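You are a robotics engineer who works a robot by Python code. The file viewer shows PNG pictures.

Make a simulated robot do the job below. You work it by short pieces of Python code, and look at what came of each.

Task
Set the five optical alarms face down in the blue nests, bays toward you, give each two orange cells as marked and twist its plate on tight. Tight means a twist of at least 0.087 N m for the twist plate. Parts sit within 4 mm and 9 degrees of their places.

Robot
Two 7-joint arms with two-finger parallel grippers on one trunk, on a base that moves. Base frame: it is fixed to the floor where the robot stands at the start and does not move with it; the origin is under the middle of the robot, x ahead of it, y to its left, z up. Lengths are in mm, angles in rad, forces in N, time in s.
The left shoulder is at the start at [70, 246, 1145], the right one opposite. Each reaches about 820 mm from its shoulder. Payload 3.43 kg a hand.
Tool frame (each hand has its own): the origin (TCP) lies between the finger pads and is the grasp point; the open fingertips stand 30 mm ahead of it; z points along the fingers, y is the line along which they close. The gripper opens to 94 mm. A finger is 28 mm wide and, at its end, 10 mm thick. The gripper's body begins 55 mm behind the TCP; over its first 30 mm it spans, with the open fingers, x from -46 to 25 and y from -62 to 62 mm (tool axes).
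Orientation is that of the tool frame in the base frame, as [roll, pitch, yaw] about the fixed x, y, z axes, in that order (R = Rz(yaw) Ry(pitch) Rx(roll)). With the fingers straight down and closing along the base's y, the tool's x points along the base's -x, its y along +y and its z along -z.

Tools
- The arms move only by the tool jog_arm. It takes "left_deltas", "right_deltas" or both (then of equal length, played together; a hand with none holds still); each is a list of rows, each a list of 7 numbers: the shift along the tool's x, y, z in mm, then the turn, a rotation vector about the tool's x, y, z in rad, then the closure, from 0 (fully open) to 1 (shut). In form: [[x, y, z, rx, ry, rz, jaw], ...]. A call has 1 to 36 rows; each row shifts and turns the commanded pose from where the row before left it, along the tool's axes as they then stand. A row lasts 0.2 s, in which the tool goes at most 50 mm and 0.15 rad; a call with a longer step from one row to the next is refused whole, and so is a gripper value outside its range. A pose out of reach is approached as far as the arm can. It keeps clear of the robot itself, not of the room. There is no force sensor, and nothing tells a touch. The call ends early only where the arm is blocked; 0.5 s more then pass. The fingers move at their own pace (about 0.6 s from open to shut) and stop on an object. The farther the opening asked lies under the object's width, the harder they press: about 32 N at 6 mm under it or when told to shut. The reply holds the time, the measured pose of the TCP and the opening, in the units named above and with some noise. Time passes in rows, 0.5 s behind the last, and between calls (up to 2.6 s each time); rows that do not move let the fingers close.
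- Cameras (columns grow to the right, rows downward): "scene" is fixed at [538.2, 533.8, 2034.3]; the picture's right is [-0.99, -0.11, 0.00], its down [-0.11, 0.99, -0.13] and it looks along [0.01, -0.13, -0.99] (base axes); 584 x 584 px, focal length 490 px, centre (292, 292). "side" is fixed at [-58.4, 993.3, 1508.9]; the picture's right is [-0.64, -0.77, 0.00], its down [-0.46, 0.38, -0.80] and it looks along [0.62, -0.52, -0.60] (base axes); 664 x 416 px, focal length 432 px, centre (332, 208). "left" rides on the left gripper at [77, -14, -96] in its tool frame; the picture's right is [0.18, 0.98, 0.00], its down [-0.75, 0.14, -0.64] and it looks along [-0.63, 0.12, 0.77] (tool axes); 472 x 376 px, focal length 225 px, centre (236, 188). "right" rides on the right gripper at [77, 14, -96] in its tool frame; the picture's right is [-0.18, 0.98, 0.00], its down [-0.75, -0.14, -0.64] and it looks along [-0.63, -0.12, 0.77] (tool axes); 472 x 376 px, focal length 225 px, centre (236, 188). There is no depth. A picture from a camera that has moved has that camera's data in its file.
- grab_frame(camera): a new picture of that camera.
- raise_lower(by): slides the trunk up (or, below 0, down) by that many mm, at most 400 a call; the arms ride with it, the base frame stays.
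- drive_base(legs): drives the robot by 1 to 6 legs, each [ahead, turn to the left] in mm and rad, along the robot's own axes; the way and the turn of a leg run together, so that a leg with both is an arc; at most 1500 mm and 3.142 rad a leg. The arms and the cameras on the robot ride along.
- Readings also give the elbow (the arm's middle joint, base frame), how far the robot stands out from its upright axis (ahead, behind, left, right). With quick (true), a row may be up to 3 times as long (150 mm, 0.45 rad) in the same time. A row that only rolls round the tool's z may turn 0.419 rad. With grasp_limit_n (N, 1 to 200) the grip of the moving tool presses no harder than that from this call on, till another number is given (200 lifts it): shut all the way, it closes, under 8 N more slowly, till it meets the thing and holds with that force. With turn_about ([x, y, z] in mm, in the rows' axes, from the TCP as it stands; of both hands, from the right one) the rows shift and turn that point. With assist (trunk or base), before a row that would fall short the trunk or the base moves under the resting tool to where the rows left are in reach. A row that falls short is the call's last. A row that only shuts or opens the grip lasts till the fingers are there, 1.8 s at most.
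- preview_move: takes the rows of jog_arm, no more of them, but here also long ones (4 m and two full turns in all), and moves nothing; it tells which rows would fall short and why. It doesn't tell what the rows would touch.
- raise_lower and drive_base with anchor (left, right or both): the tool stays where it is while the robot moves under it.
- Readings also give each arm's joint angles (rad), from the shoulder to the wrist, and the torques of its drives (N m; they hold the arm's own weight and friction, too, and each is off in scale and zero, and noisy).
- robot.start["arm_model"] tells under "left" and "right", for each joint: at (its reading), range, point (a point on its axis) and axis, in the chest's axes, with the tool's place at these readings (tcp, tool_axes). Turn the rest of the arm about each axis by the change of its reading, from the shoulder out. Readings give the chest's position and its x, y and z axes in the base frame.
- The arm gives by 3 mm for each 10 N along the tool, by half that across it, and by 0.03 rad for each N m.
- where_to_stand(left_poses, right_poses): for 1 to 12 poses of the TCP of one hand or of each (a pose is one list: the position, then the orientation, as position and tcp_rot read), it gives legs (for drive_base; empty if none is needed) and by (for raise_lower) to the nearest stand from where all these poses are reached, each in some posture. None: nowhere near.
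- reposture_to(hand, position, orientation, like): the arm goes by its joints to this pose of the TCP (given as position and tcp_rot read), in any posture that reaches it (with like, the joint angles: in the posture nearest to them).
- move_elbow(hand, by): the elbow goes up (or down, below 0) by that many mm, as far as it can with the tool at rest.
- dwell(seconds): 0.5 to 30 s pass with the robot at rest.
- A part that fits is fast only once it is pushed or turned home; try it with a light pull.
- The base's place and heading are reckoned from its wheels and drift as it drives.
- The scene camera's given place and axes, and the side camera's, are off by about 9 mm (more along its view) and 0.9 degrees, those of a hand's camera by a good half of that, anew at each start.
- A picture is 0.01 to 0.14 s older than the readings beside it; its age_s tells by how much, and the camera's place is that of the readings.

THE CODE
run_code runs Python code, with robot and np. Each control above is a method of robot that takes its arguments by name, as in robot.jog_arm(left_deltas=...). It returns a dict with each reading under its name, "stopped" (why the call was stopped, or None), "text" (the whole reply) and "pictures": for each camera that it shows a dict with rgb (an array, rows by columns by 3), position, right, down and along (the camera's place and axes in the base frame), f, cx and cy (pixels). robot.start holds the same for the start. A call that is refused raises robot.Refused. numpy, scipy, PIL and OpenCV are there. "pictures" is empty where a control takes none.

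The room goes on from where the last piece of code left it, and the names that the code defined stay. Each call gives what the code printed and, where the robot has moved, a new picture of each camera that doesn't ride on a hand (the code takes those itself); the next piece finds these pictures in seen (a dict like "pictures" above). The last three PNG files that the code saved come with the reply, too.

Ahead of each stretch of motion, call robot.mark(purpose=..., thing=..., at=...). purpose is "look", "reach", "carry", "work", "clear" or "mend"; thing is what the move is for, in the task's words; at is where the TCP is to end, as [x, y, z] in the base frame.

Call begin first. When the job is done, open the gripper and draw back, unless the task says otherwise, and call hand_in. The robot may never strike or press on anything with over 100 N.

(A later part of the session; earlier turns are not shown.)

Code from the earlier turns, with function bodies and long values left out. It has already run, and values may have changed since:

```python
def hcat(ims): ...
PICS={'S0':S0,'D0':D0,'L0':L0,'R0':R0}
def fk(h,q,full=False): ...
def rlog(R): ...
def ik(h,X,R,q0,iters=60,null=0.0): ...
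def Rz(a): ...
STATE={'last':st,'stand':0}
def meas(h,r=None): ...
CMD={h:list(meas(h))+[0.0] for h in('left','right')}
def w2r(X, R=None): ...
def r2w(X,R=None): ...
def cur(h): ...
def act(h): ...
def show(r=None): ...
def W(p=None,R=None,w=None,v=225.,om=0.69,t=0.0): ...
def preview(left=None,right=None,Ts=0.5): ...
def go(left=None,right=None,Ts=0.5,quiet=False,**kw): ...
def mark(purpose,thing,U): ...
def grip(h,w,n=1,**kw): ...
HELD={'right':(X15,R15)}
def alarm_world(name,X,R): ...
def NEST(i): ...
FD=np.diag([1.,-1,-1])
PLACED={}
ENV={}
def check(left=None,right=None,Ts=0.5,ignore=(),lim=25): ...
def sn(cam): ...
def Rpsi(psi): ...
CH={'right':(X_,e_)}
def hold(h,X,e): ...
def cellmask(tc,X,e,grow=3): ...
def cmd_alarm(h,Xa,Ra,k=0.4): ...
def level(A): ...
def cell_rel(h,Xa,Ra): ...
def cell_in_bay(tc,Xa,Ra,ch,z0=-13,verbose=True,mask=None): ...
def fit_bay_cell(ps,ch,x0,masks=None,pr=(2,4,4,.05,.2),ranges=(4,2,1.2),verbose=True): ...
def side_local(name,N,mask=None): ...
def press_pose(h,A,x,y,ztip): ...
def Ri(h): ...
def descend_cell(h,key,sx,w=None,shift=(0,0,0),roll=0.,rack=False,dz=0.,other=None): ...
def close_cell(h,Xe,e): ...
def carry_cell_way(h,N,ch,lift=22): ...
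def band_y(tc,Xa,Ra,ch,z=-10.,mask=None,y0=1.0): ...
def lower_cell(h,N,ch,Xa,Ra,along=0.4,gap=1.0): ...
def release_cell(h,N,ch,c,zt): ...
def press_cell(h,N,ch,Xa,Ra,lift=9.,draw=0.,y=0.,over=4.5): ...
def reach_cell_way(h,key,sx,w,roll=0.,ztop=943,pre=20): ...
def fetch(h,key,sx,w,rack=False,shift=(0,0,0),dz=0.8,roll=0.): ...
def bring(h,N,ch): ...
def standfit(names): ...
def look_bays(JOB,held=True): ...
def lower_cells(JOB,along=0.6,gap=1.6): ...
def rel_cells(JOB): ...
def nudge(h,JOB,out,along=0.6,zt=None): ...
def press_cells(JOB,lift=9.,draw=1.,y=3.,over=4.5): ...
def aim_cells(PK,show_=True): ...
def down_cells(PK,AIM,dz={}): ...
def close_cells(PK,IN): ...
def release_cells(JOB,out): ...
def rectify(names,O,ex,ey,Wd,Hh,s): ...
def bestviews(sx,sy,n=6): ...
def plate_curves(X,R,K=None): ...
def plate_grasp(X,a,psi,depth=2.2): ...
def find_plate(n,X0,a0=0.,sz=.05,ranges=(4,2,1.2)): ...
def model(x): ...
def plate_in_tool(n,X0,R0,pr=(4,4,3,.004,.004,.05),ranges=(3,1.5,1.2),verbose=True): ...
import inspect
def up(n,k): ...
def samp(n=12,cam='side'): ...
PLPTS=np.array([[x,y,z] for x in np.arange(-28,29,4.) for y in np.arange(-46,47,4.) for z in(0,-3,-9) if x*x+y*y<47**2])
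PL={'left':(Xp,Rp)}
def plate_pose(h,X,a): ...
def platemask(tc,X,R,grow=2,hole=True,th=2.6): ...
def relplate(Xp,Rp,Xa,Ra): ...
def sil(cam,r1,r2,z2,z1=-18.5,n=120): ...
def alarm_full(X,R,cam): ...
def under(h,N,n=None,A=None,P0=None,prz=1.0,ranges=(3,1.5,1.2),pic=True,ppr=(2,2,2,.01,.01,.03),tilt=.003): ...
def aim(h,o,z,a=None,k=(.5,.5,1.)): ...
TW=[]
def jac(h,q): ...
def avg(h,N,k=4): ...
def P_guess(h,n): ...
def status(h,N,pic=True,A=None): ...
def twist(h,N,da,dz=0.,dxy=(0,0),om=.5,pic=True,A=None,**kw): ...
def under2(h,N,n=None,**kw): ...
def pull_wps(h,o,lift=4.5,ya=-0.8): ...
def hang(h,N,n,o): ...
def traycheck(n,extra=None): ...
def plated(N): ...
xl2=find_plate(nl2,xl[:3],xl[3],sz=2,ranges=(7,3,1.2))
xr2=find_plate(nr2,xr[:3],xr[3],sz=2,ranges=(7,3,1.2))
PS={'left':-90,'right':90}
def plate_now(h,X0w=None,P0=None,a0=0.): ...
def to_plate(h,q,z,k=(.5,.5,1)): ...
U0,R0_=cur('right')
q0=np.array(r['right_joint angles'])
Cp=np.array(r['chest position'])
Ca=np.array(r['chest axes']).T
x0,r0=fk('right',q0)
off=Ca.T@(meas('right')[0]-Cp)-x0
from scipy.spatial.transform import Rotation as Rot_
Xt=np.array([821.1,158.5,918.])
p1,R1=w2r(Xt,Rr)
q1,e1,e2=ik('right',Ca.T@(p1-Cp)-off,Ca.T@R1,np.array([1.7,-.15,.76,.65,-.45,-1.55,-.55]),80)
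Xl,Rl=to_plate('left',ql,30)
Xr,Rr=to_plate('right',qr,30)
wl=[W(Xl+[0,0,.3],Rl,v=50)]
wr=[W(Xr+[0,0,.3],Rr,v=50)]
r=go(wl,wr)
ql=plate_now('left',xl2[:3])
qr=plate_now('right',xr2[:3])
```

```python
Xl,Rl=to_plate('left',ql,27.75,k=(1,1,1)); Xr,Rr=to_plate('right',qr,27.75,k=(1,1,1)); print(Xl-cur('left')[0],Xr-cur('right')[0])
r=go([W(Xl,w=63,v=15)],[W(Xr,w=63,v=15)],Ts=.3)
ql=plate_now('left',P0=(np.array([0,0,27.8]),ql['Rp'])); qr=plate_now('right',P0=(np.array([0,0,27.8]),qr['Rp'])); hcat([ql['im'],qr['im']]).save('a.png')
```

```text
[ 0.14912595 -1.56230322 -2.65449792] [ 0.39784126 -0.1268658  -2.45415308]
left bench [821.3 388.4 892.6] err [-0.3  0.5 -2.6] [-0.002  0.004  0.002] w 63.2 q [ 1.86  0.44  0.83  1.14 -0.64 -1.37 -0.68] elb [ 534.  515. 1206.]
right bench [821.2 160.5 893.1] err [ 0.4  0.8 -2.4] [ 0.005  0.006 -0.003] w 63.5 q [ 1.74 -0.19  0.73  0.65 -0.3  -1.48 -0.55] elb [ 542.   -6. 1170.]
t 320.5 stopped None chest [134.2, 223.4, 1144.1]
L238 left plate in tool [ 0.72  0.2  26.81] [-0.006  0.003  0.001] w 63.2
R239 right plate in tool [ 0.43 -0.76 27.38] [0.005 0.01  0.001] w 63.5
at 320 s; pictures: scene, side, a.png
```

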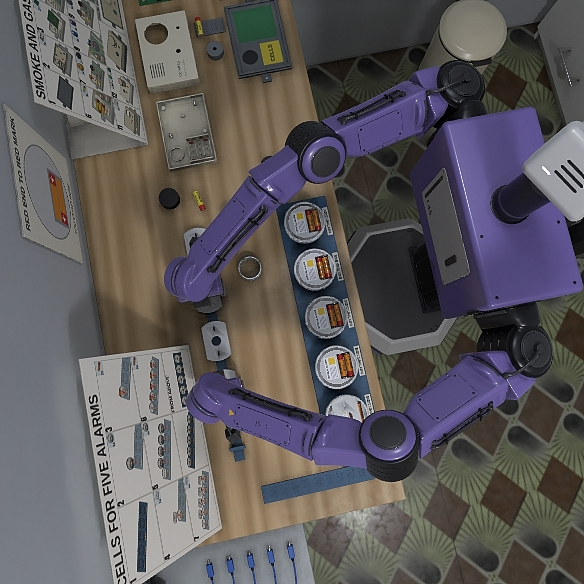

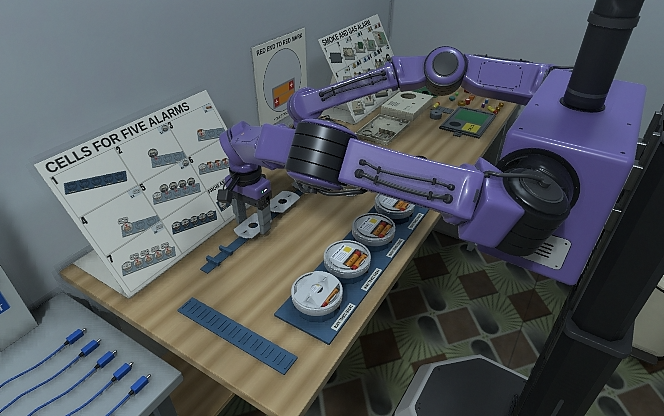

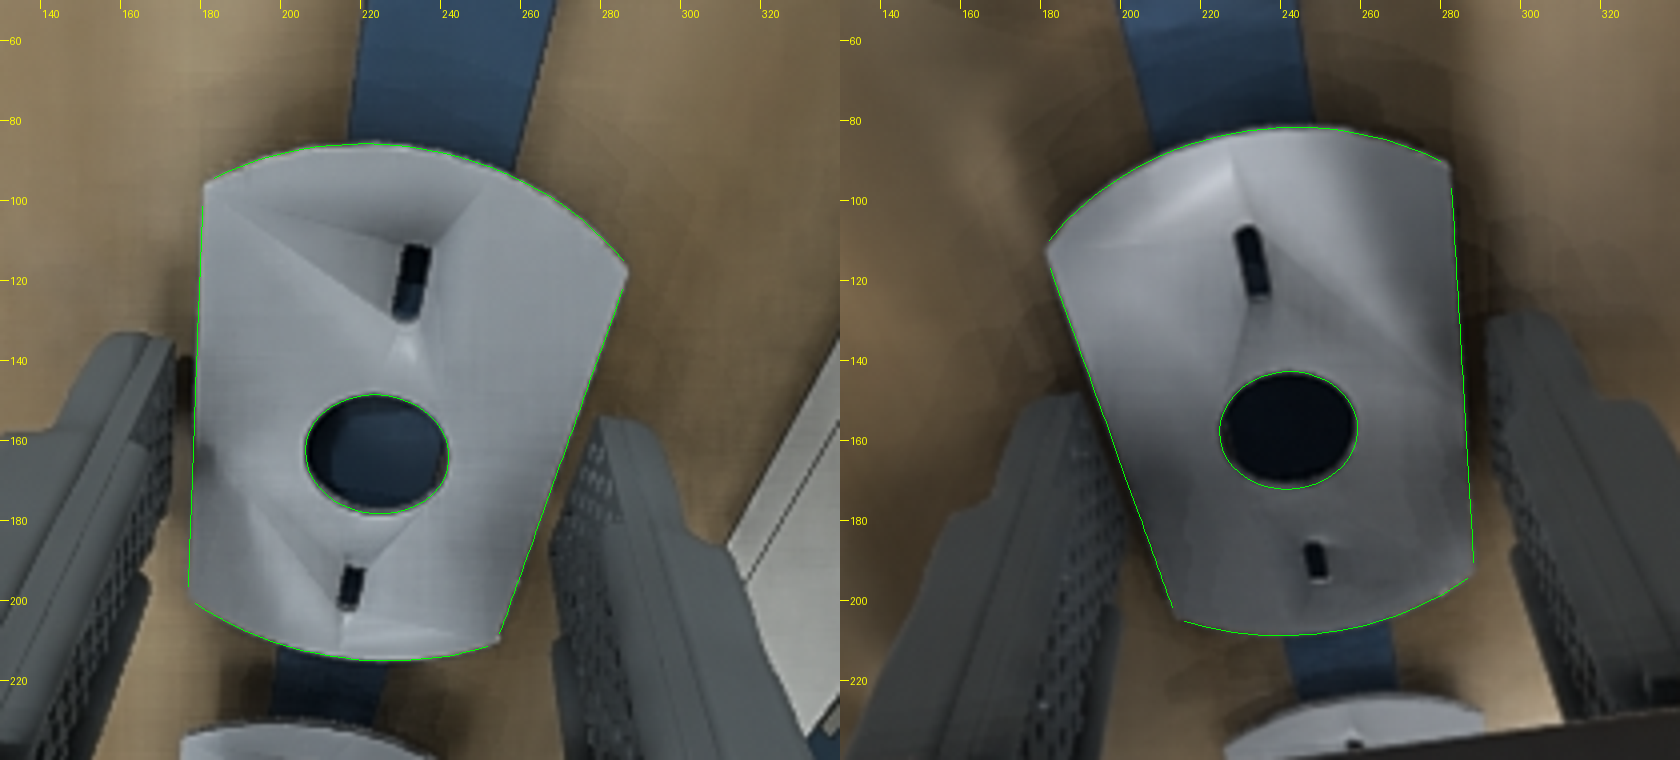

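```python
r=go([W(cur('left')[0]+[0,0,.9],t=.1)],[W(cur('right')[0]+[0.3,0,.3],t=.1)],Ts=.1)
ql=plate_now('left',P0=(ql['Xp'],ql['Rp'])); qr=plate_now('right',P0=(qr['Xp'],qr['Rp']))
if all(27.3<q['Xp'][2]<28.15 for q in(ql,qr)):
    r=robot.jog_arm(left_deltas=[[0,0,0,0,0,0,1-48/94]],right_deltas=[[0,0,0,0,0,0,1-48/94]],grasp_limit_n=12); STATE['last']=r; CMD['left'][2]=CMD['right'][2]=1-48/94; show()
    ql=plate_now('left',P0=(ql['Xp'],ql['Rp'])); qr=plate_now('right',P0=(qr['Xp'],qr['Rp']))
hcat([ql['im'],qr['im']]).save('a.png')
```

```text
left bench [820.7 389.2 894. ] err [-1.   1.2 -2.1] [-0.002  0.004  0.002] w 63.2 q [ 1.86  0.44  0.83  1.14 -0.64 -1.37 -0.68] elb [ 536.  519. 1205.]
right bench [821.8 158.6 895.6] err [ 0.7 -1.1 -0.2] [ 0.007  0.003 -0.002] w 63.5 q [ 1.74 -0.19  0.74  0.63 -0.3  -1.48 -0.56] elb [ 543.   -7. 1166.]
t 321.1 stopped None chest [134.2, 223.5, 1144.1]
L240 left plate in tool [ 0.47  0.17 27.82] [-0.007  0.001 -0.001] w 63.2
R241 right plate in tool [ 0.36  0.51 28.46] [0.007 0.01  0.001] w 63.5
at 321 s; pictures: scene, side, a.png
```

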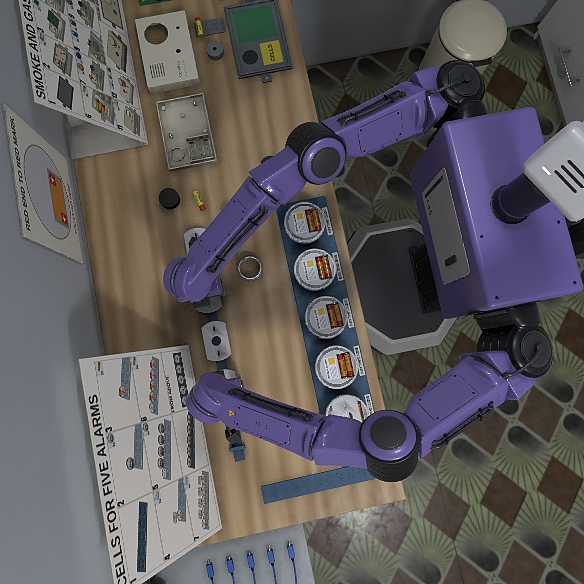

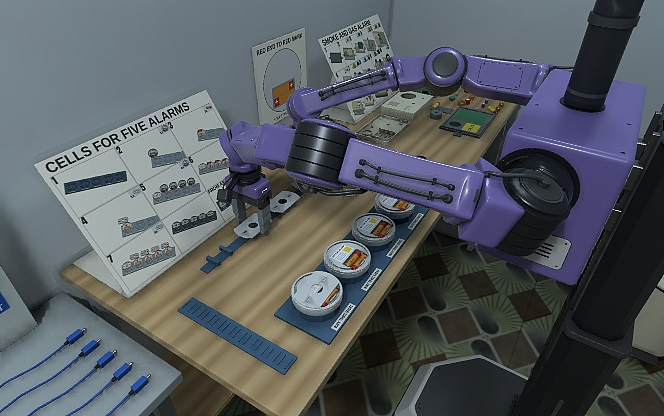

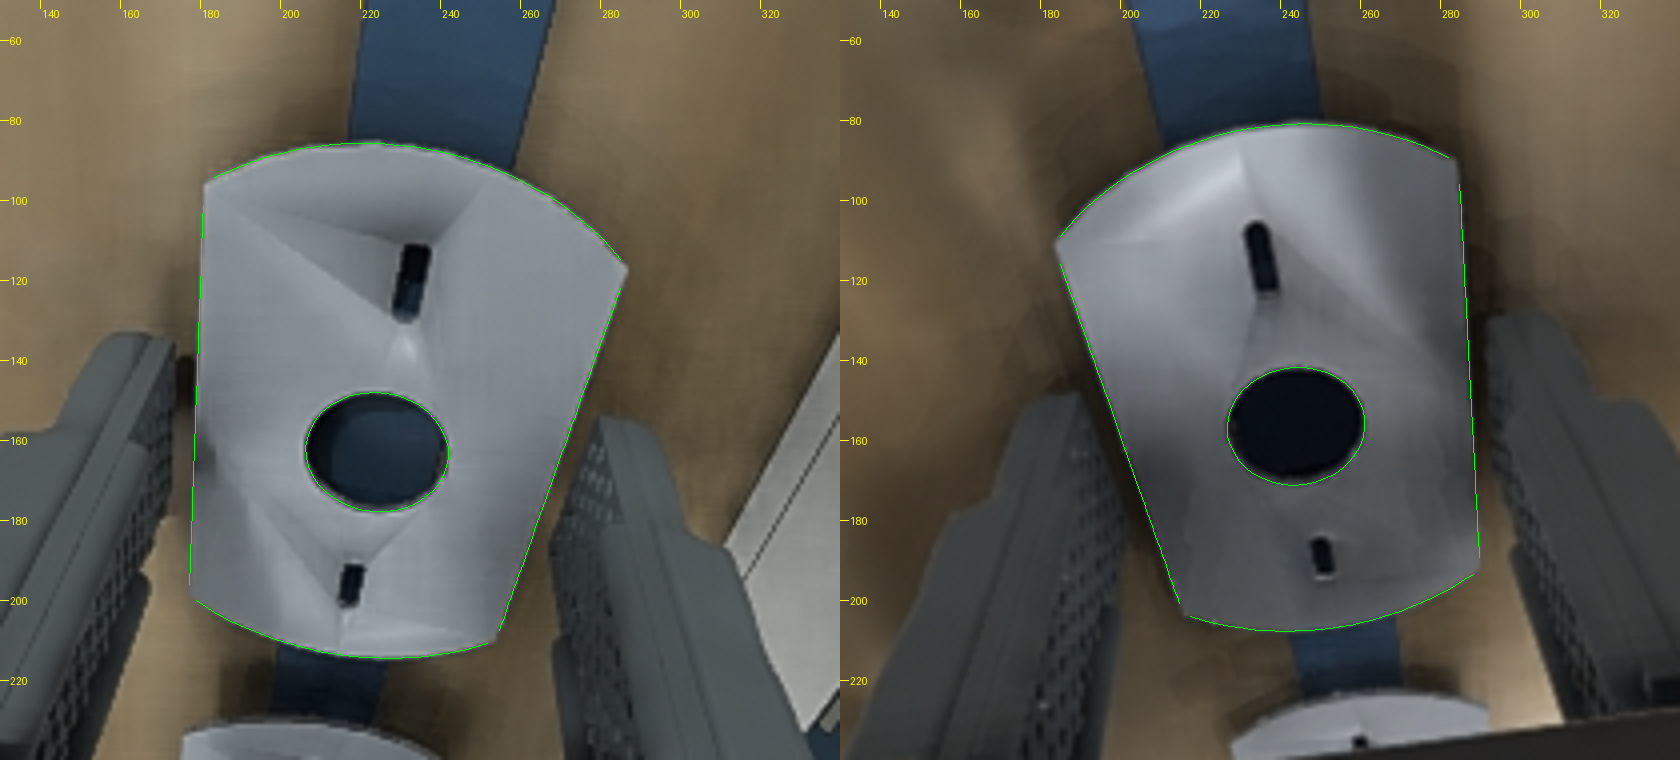

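```python
j=1-48/94
r=robot.jog_arm(left_deltas=[[0,0,0,0,0,0,j]],grasp_limit_n=12); STATE['last']=r; CMD['left'][2]=j
r=go(None,[W(cur('right')[0]+[0,0,-.6],t=.1)],Ts=.1)
ql=plate_now('left',P0=(ql['Xp'],ql['Rp'])); qr=plate_now('right',P0=(qr['Xp'],qr['Rp']))
if 27.15<qr['Xp'][2]<28.1:
    r=grip('right',48,grasp_limit_n=12); qr=plate_now('right',P0=(qr['Xp'],qr['Rp']))
hcat([ql['im'],qr['im']]).save('a.png')
```

```text
left bench [820.  390.2 893.3] err [-1.7  2.3 -2.8] [-0.004 -0.001  0.002] w 56.9 q [ 1.87  0.44  0.82  1.15 -0.64 -1.36 -0.68] elb [ 538.  518. 1205.]
right bench [821.6 159.  892.3] err [ 0.5 -0.7 -2.9] [ 0.006  0.004 -0.001] w 63.5 q [ 1.73 -0.19  0.73  0.63 -0.3  -1.48 -0.56] elb [ 541.   -2. 1166.]
t 323.2 stopped None chest [134.3, 223.4, 1144.1]
L242 left plate in tool [ 0.23  0.22 28.11] [-0.008  0.001 -0.001] w 56.9
R243 right plate in tool [ 0.34  0.7  27.09] [0.008 0.011 0.001] w 63.5
at 323 s; pictures: scene, side, a.png
```

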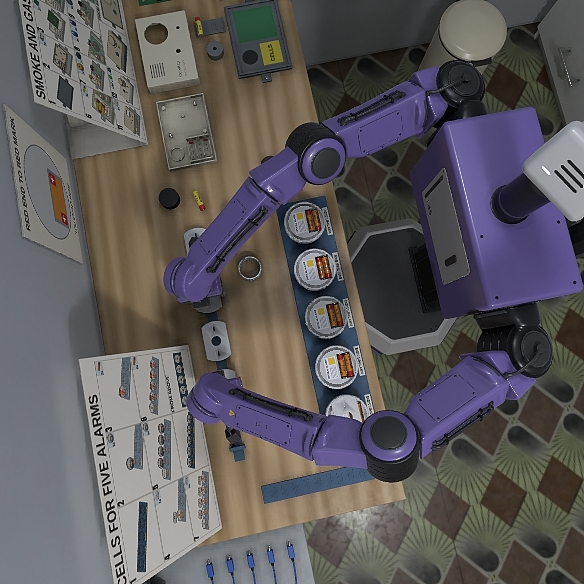

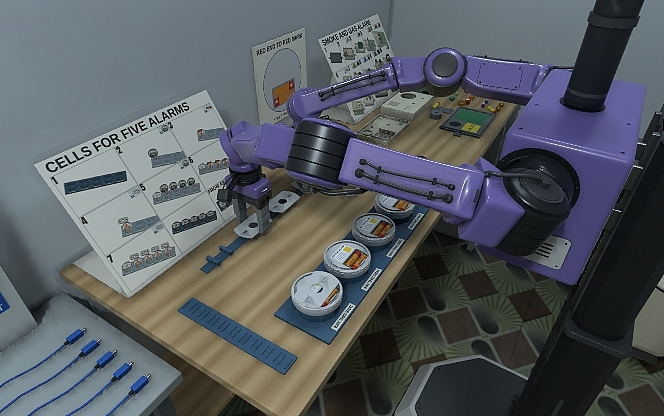

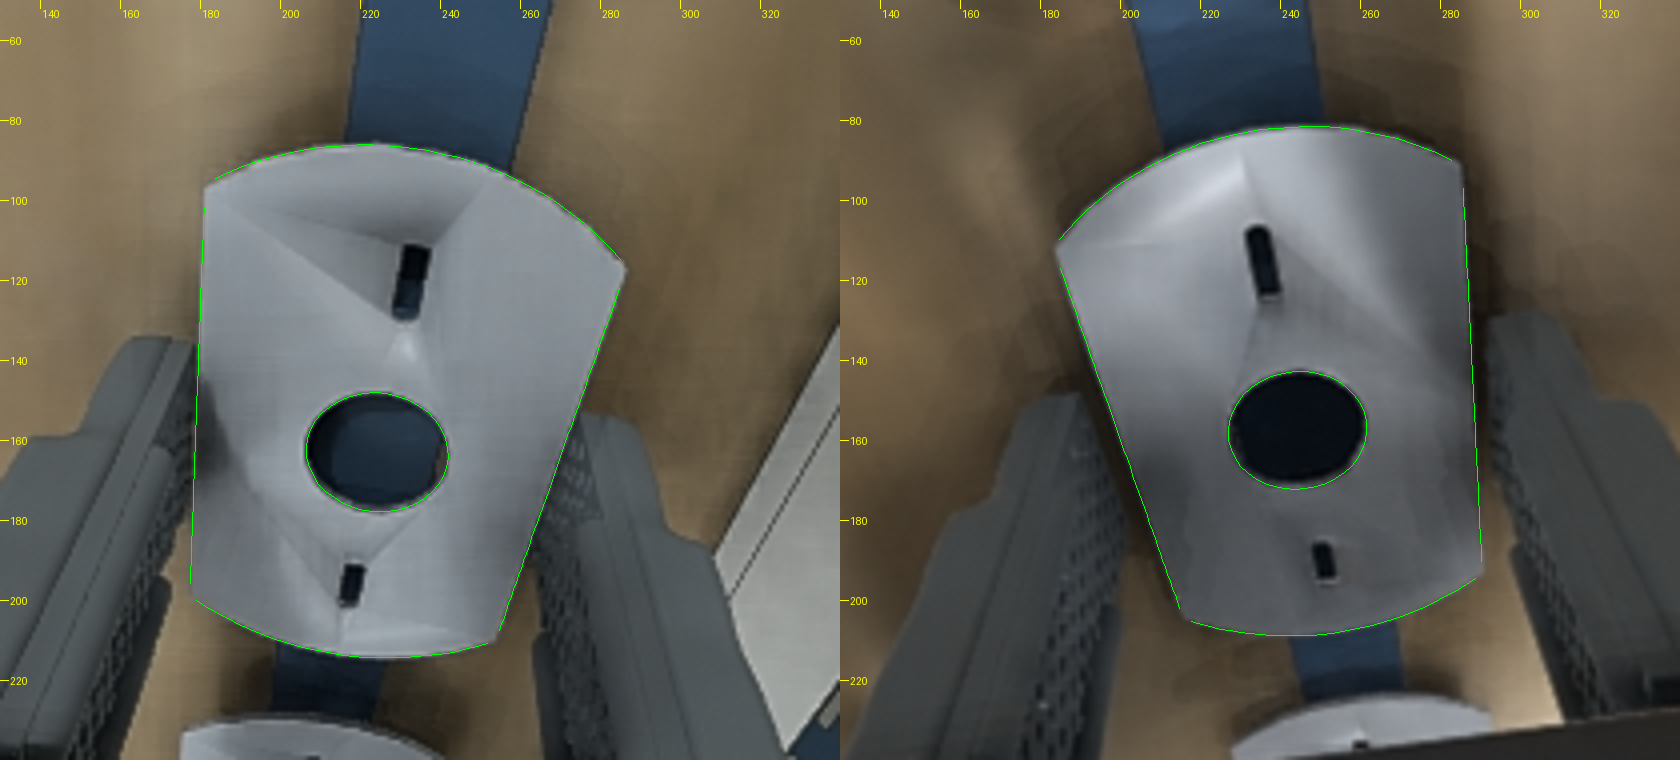

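```python
r=grip('right',48,grasp_limit_n=12); qr=plate_now('right',P0=(qr['Xp'],qr['Rp']))
for h,q in(('left',ql),('right',qr)): PL[h]=(q['Xp'],q['Rp']); HELD[h]=(q['Xp'],q['Rp'],PLPTS); CH[h]=None
ENV.pop('plate2',None); ENV.pop('plate4',None)
def carry_wps(h,N,zh=15):
    A=PLACED[N]; ya=np.degrees(np.arctan2(A[1][1,0],A[1][0,0])); Xh,Rh=plate_pose(h,[A[0][0],A[0][1],898.4+zh],45+ya); U0=cur(h)[0]
    return [W(U0+[0,0,25],v=90),W([U0[0]-55,U0[1],957],Rpsi(PS[h]+8),v=200),W([Xh[0]+30,Xh[1],957],Rpsi(PS[h]+40),v=200),W(Xh,Rh,v=120)],Xh
wl,Xhl=carry_wps('left',2); wr,Xhr=carry_wps('right',4)
check(wl,wr); r=preview(wl,wr); qr['im'].save('a.png')
```

```text
left bench [820.5 390.6 893.3] err [-1.1  2.7 -2.8] [-0.002  0.002  0.002] w 56.9 q [ 1.87  0.44  0.82  1.14 -0.64 -1.37 -0.68] elb [ 537.  519. 1207.]
right bench [821.5 158.7 894.3] err [ 0.4 -1.  -0.9] [ 0.006  0.004 -0.001] w 57.2 q [ 1.74 -0.19  0.73  0.63 -0.3  -1.48 -0.56] elb [ 541.   -3. 1172.]
t 324.5 stopped None chest [134.2, 223.4, 1144.1]
R244 right plate in tool [ 0.43 -0.13 26.89] [0.013 0.011 0.001] w 57.2
rows 12 
  l-table: 0:11 1:21 
  l-plate3: 0:16 1:17 
  r-table: 0:11 1:21 
  r-plate3: 0:21 1:22 
  r-plate5: 0:17 1:19 
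  l-placed2: 7:23 8:20 9:15 10:9 11:7 
  r-placed4: 7:23 8:21 9:15 10:9 11:7 
  l-placed1: 9:22 10:20 11:20 
  r-placed3: 9:24 10:21 11:21 
  r-placed5: 10:24 11:23 
  l-placed3: 11:25
12 rows: every row is in reach
at 324 s; pictures: scene, side, a.png
```

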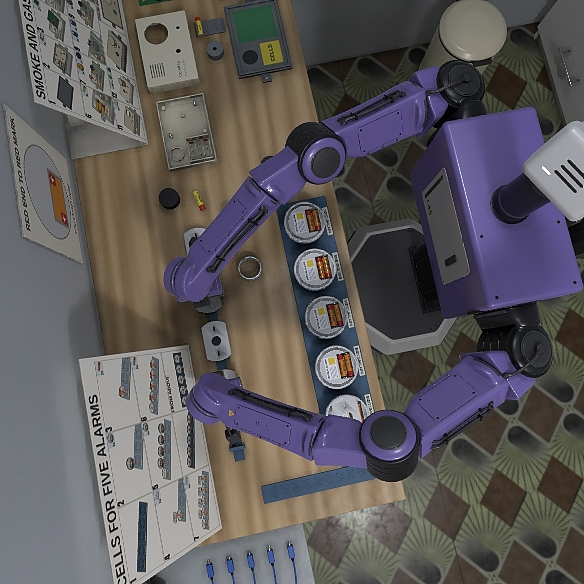

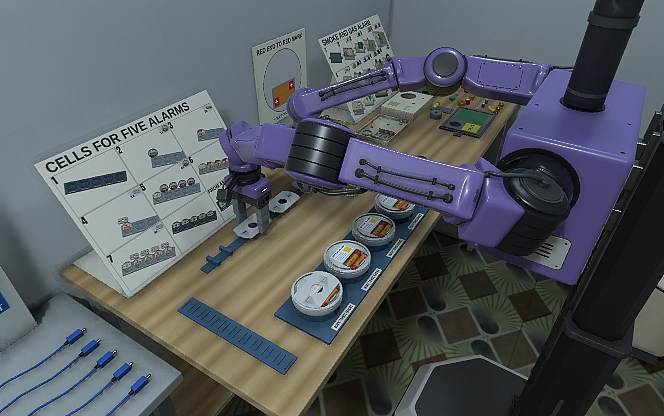

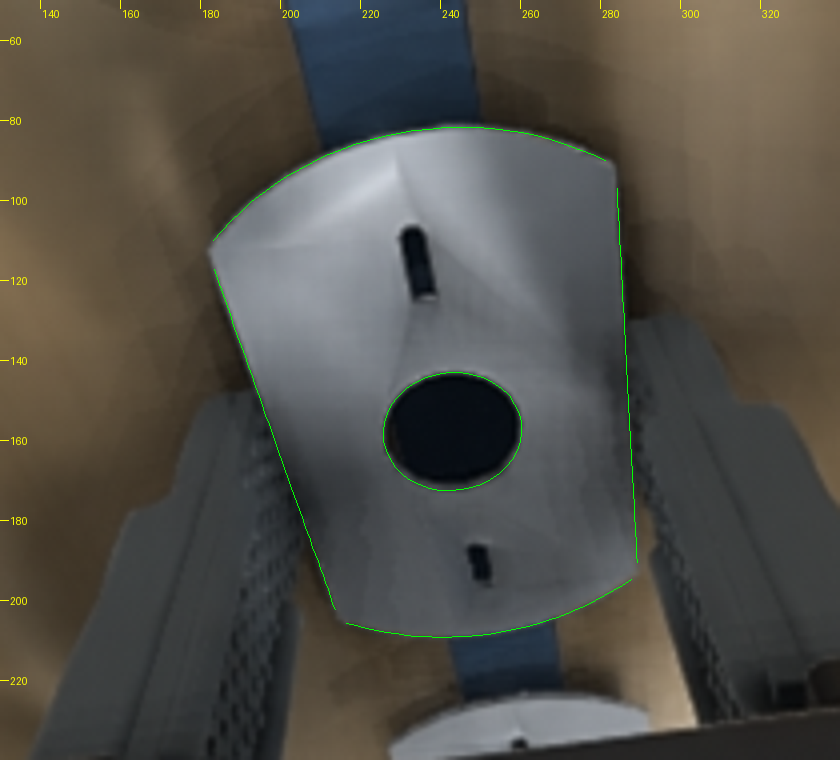

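```python
mark('carry','twist plate',Xhl-[0,0,13])
r=go(wl[:1],wr[:1],Ts=.3,quiet=True)
ql=plate_now('left',P0=PL['left']); qr=plate_now('right',P0=PL['right'])
ok=all(abs(q['Xp'][2]-PL[h][0][2])<.5 and 56<r[h+'_grip_width']<58 for h,q in(('left',ql),('right',qr)))
assert ok
r=go(wl[1:],wr[1:])
ol=status('left',2); orr=status('right',4)
```

```text
L245 left plate in tool [ 0.33  0.16 28.07] [-0.009  0.003  0.   ] w 56.9
R246 right plate in tool [ 0.47 -0.07 26.96] [ 0.019  0.009 -0.   ] w 57.2
left bench [563.8 390.1 940.4] err [ 1.4 -1.4 -1.1] [ 0.002  0.003 -0.002] w 56.9 q [ 2.64  0.78  0.38  2.36 -0.92 -1.1   0.54] elb [ 399.  613. 1323.]
right bench [561.5 160.1 941.8] err [ 0.6 -0.9  1.5] [0.002 0.006 0.001] w 57.2 q [ 2.28  0.18  0.93  2.02 -0.73 -1.08 -0.67] elb [ 492. -110. 1321.]
t 329.2 stopped None chest [134.1, 223.4, 1146.4]
left psi cmd -45.5 err [ 1.4 -1.3 -1.1] [ 0.0017  0.0025 -0.0019] w 56.9 tq [9.46, -4.0, 5.25, -2.98, 0.02, 0.0, -0.06] t 329.2
edgefit n 101 of 388 med px 0.14
L247 left plate in tool [ 0.27  0.21 28.06] [-0.004  0.004  0.001] | plate on alarm [ 1.46 -0.23 13.41] yaw 45.2 tilt [ 0.002 -0.007] | alarm in nest [ 0.34 -0.18  4.52] yaw -0.9
right psi cmd 135.0 err [ 0.6 -0.9  1.5] [0.0024 0.0061 0.0007] w 57.2 tq [12.13, 3.22, 5.05, -4.33, -0.06, -0.04, 0.0] t 329.2
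edgefit n 74 of 386 med px 0.14
R248 right plate in tool [ 0.65 -0.23 26.79] [ 0.003  0.009 -0.001] | plate on alarm [ 0.94 -0.52 15.15] yaw 46.9 tilt [-0.003  0.   ] | alarm in nest [-1.64 -0.58  5.6 ] yaw -1.8
at 329 s; pictures: scene, side, a.png, c.png
```

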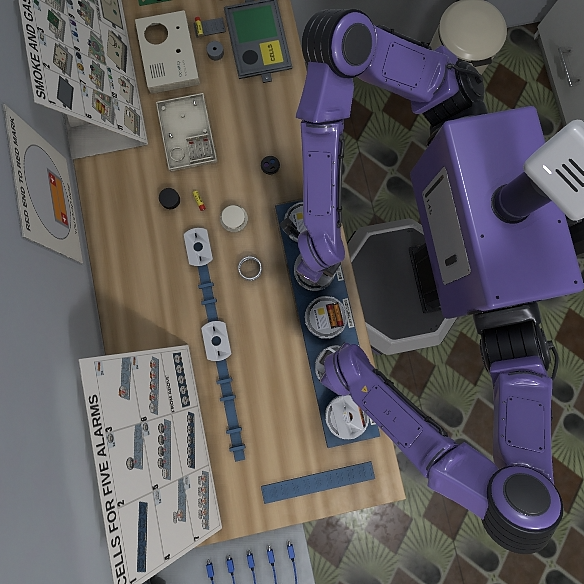

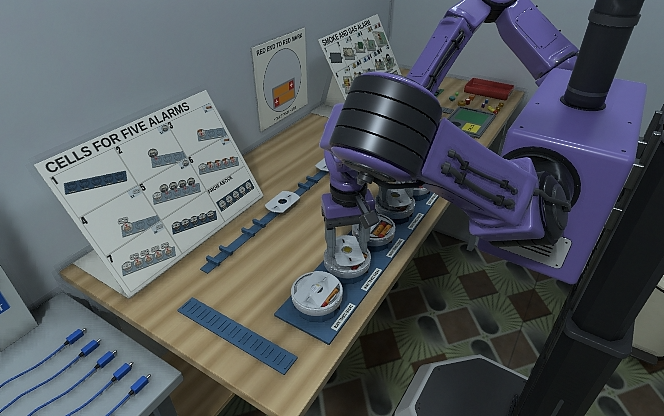

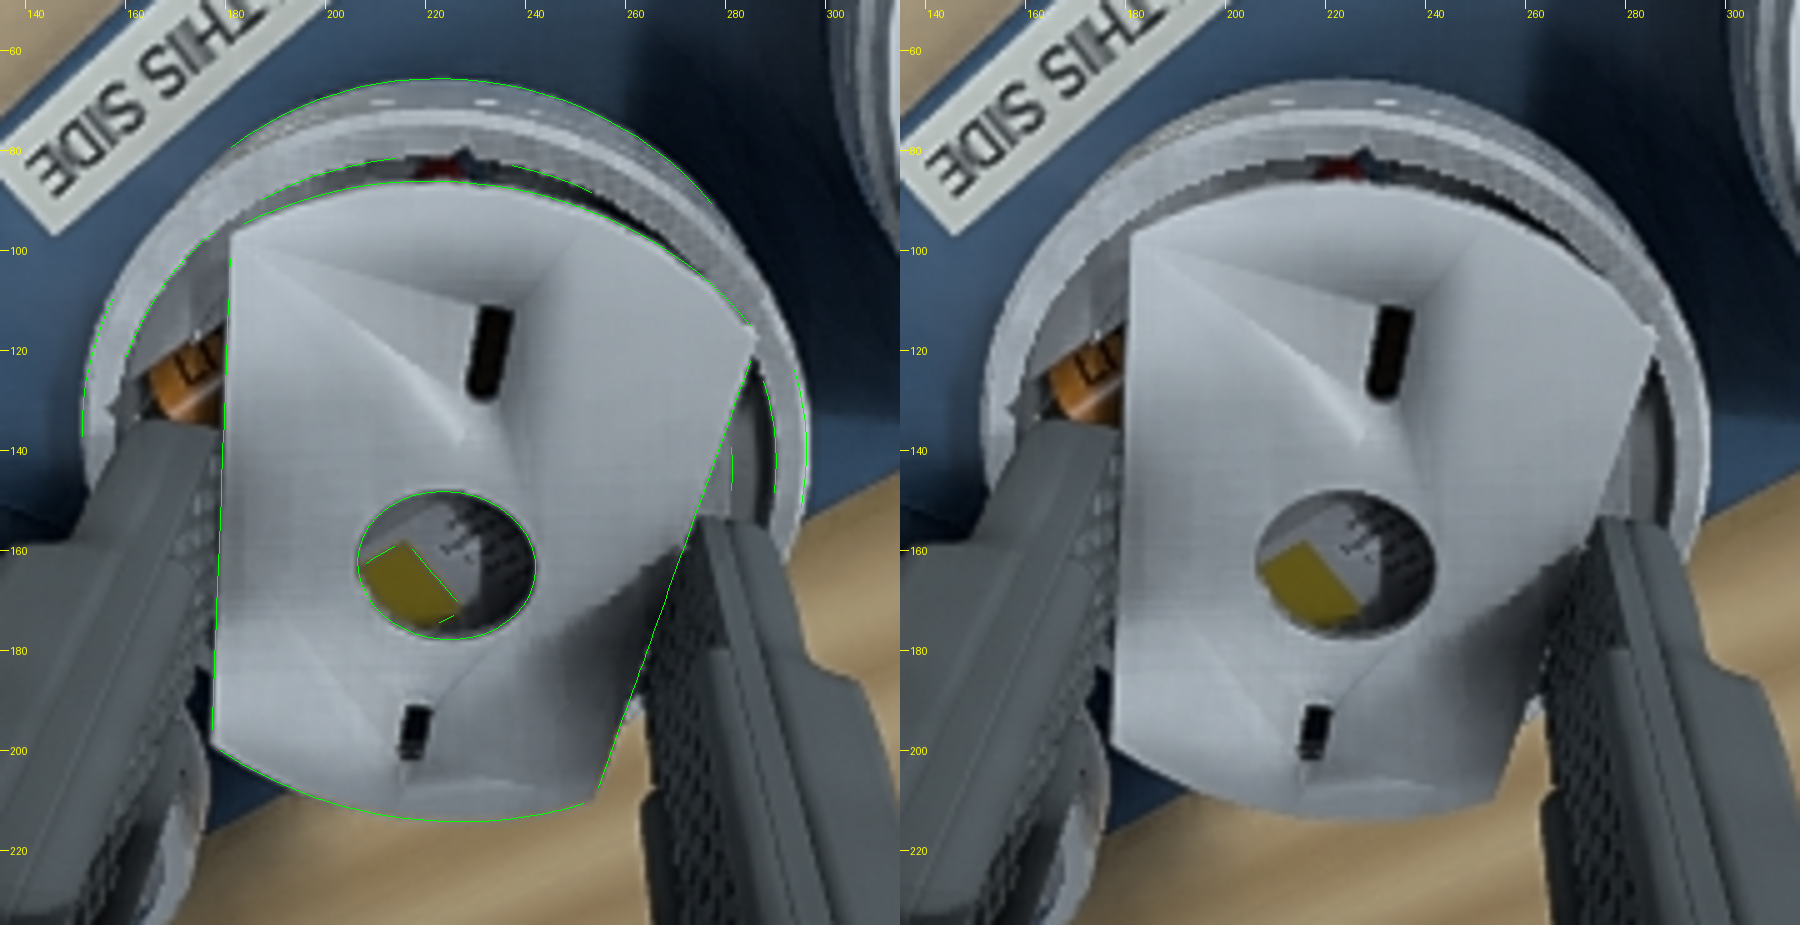

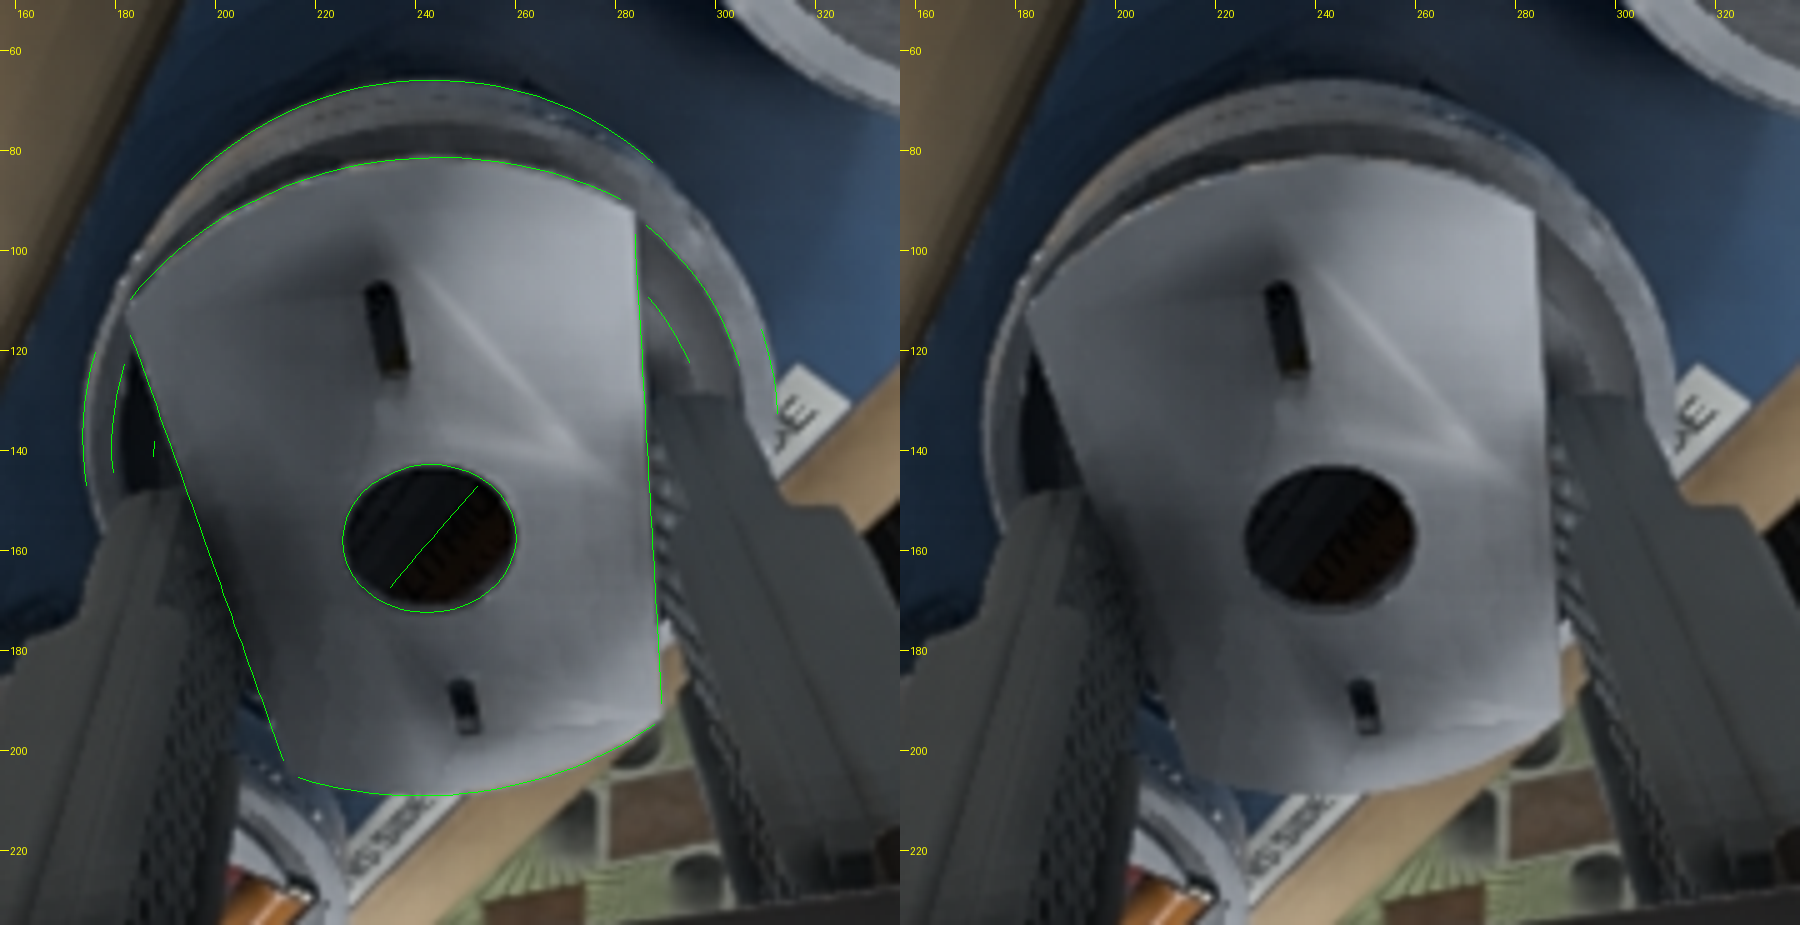

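```python
def bright(n,g=2.0):
    if 'raw' not in PICS[n]: PICS[n]['raw']=PICS[n]['rgb']
    PICS[n]['rgb']=(255*(PICS[n]['raw']/255.)**(1/g)).astype(np.uint8); return n
def stack(h,k=4,g=1.0):
    ns=[sn(h) for _ in range(k)]; n=ns[-1]; a=np.mean([PICS[m]['rgb'].astype(float) for m in ns],0)
    PICS[n]['raw']=a; PICS[n]['rgb']=np.round(255*(a/255.)**(1/g)).astype(np.uint8); return n
A4=(NEST(4)+[-1.3,-.3,4.6],Rz(0.)@FD)
n=stack('right',4,2.0)
for prz in(1,.4):
    q=under2('right',4,n,A=A4,prz=prz,ranges=(3,2,1.2)); 
q['im'].save('c.png')
```

```text
edgefit n 78 of 386 med px 0.13
R252 right plate in tool [ 0.75 -0.27 26.61] [ 0.001  0.01  -0.   ] | plate on alarm [ 0.94 -0.6  15.48] yaw 46.0 tilt [-0.002  0.003] | alarm in nest [-1.55 -0.57  5.45] yaw -1.0
edgefit n 79 of 386 med px 0.14
R252 right plate in tool [ 0.75 -0.27 26.61] [ 0.001  0.01  -0.   ] | plate on alarm [ 1.01 -0.66 15.9 ] yaw 45.5 tilt [-0.002  0.003] | alarm in nest [-1.6  -0.5   5.03] yaw -0.5
at 329 s; pictures: c.png
```

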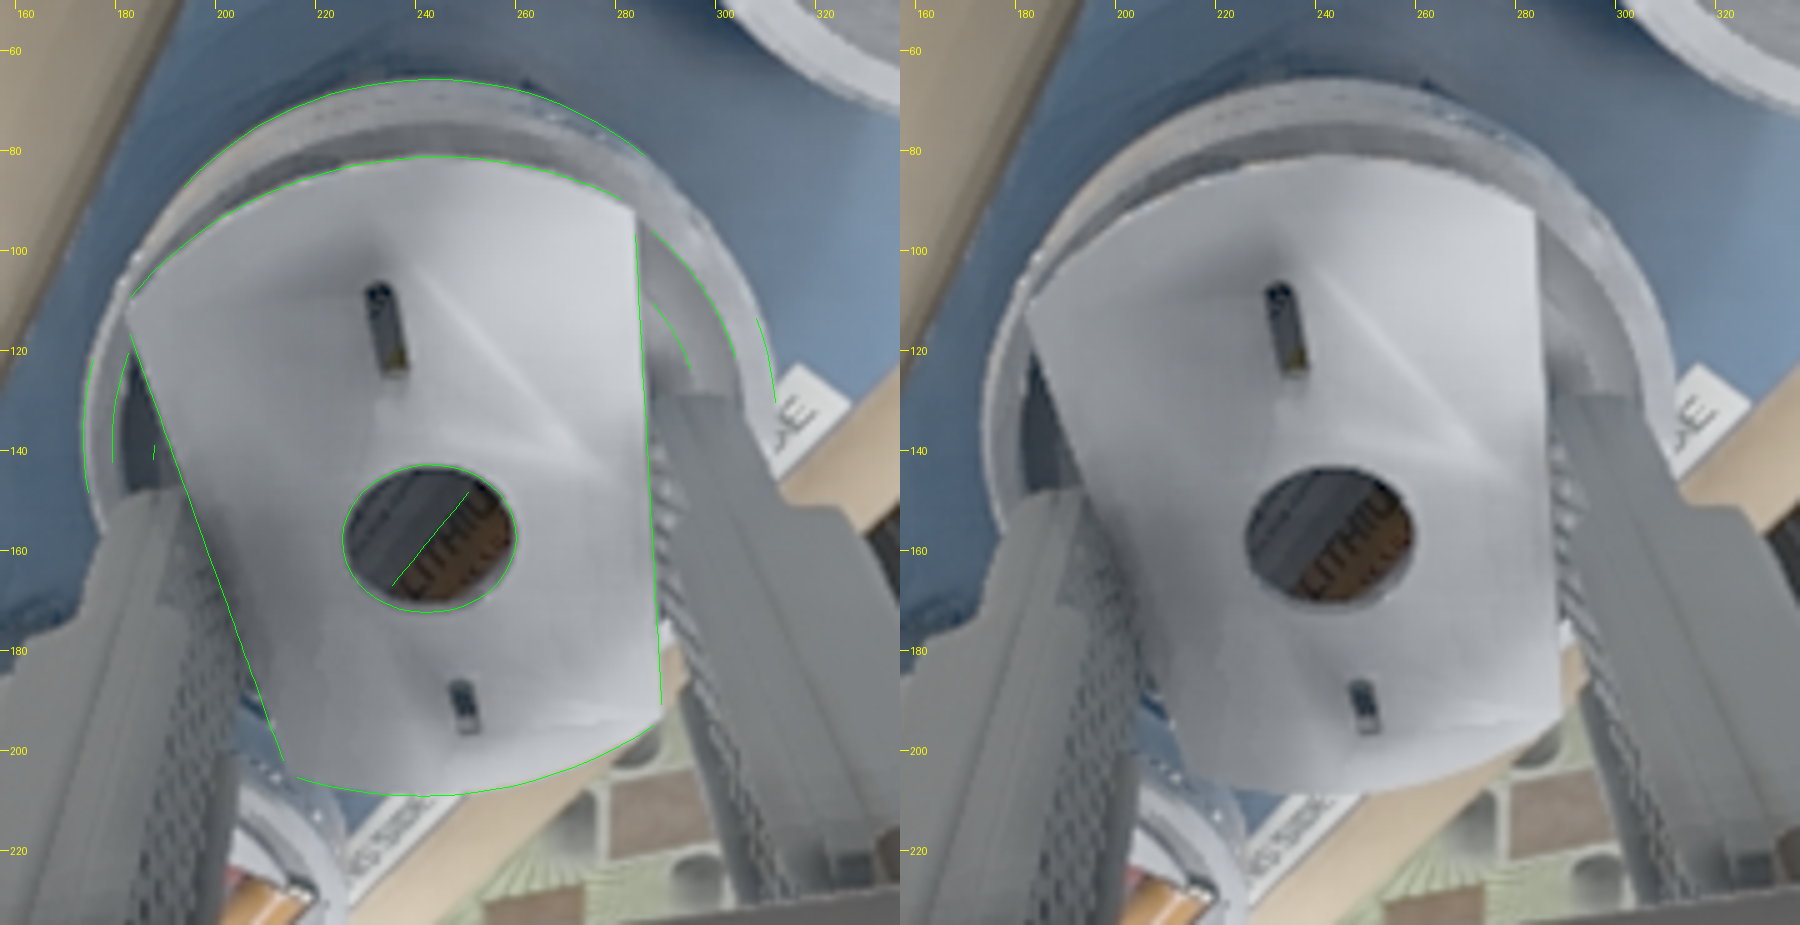

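```python
orr=q; PLACED[4]=level(q['A']); PL['right']=(q['Xp'],q['Rp'])
Xl,Rl=aim('left',ol,0.9,45,k=(.6,.6,0)); Xl[:2]+=[.4,-.1]
Xr,Rr=aim('right',orr,0.4,45,k=(.6,.6,0))
print(Xl-cur('left')[0],Xr-cur('right')[0])
r=go([W(Xl+[0,0,8],Rl,v=20),W(Xl,v=20)],[W(Xr+[0,0,9],Rr,v=25),W(Xr,v=22)],Ts=.4,quiet=True)
def status(h,N,pic=True,A=None,hung=False):
    r=STATE['last']; Xm,Rm=act(h); Xc,Rc=cur(h); e=rlog(Rm@Rc.T)
    print(h,'psi cmd %.1f'%np.degrees(np.arctan2(-Rc[1,0],-Rc[0,0])),'err',np.round(Xm-Xc,1),np.round(e,4),'w',r[h+'_grip_width'],'tq',r[h+'_joint torques'],'t',r['time_s'])
    n=stack(h,3,1.6) if h=='right' else sn(h)
    if hung: A=(alarm_world(n,*PL[h])[0]-[0,0,20],(A or PLACED[N])[1])
    o=under2(h,N,n,A=A or PLACED[N],**(dict(prz=2,tilt=.006) if hung else {}))
    if not hung: PLACED[N]=level(o['A'])
    PL[h]=(o['Xp'],o['Rp']); TW.append((h,N,o['n'],o['a'],o['ya'],o['d'],e,r[h+'_joint torques']))
    if pic: o['im'].save('a.png' if h=='left' else 'c.png')
    return o
ol=status('left',2); orr=status('right',4)
```

```text
[ -0.50654707  -0.39310415 -13.61719774] [ -0.74634839   0.30760229 -13.9922216 ]
left psi cmd -45.7 err [-1.9  0.7  0.9] [0.0017 0.0025 0.0001] w 56.9 tq [8.77, -5.06, 4.81, -1.98, -0.03, 0.06, 0.03] t 330.8
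edgefit n 88 of 388 med px 0.16
L253 left plate in tool [-0.04  0.39 28.15] [ 0.004  0.006 -0.002] | plate on alarm [ 0.44 -0.15  2.08] yaw 44.5 tilt [ 0.008 -0.001] | alarm in nest [-0.92  0.21  4.43] yaw -0.0
right psi cmd 134.5 err [ 0.7 -0.   1.7] [0.0026 0.0031 0.002 ] w 57.2 tq [10.97, 2.67, 4.07, -1.81, 0.35, 0.22, 0.07] t 330.8
edgefit n 91 of 388 med px 0.14
R256 right plate in tool [ 0.6  -0.26 27.11] [ 0.004  0.005 -0.   ] | plate on alarm [-0.09  0.16  1.7 ] yaw 44.4 tilt [-0.002 -0.003] | alarm in nest [-1.22 -0.3   5.62] yaw 0.1
at 331 s; pictures: scene, side, a.png, c.png
```

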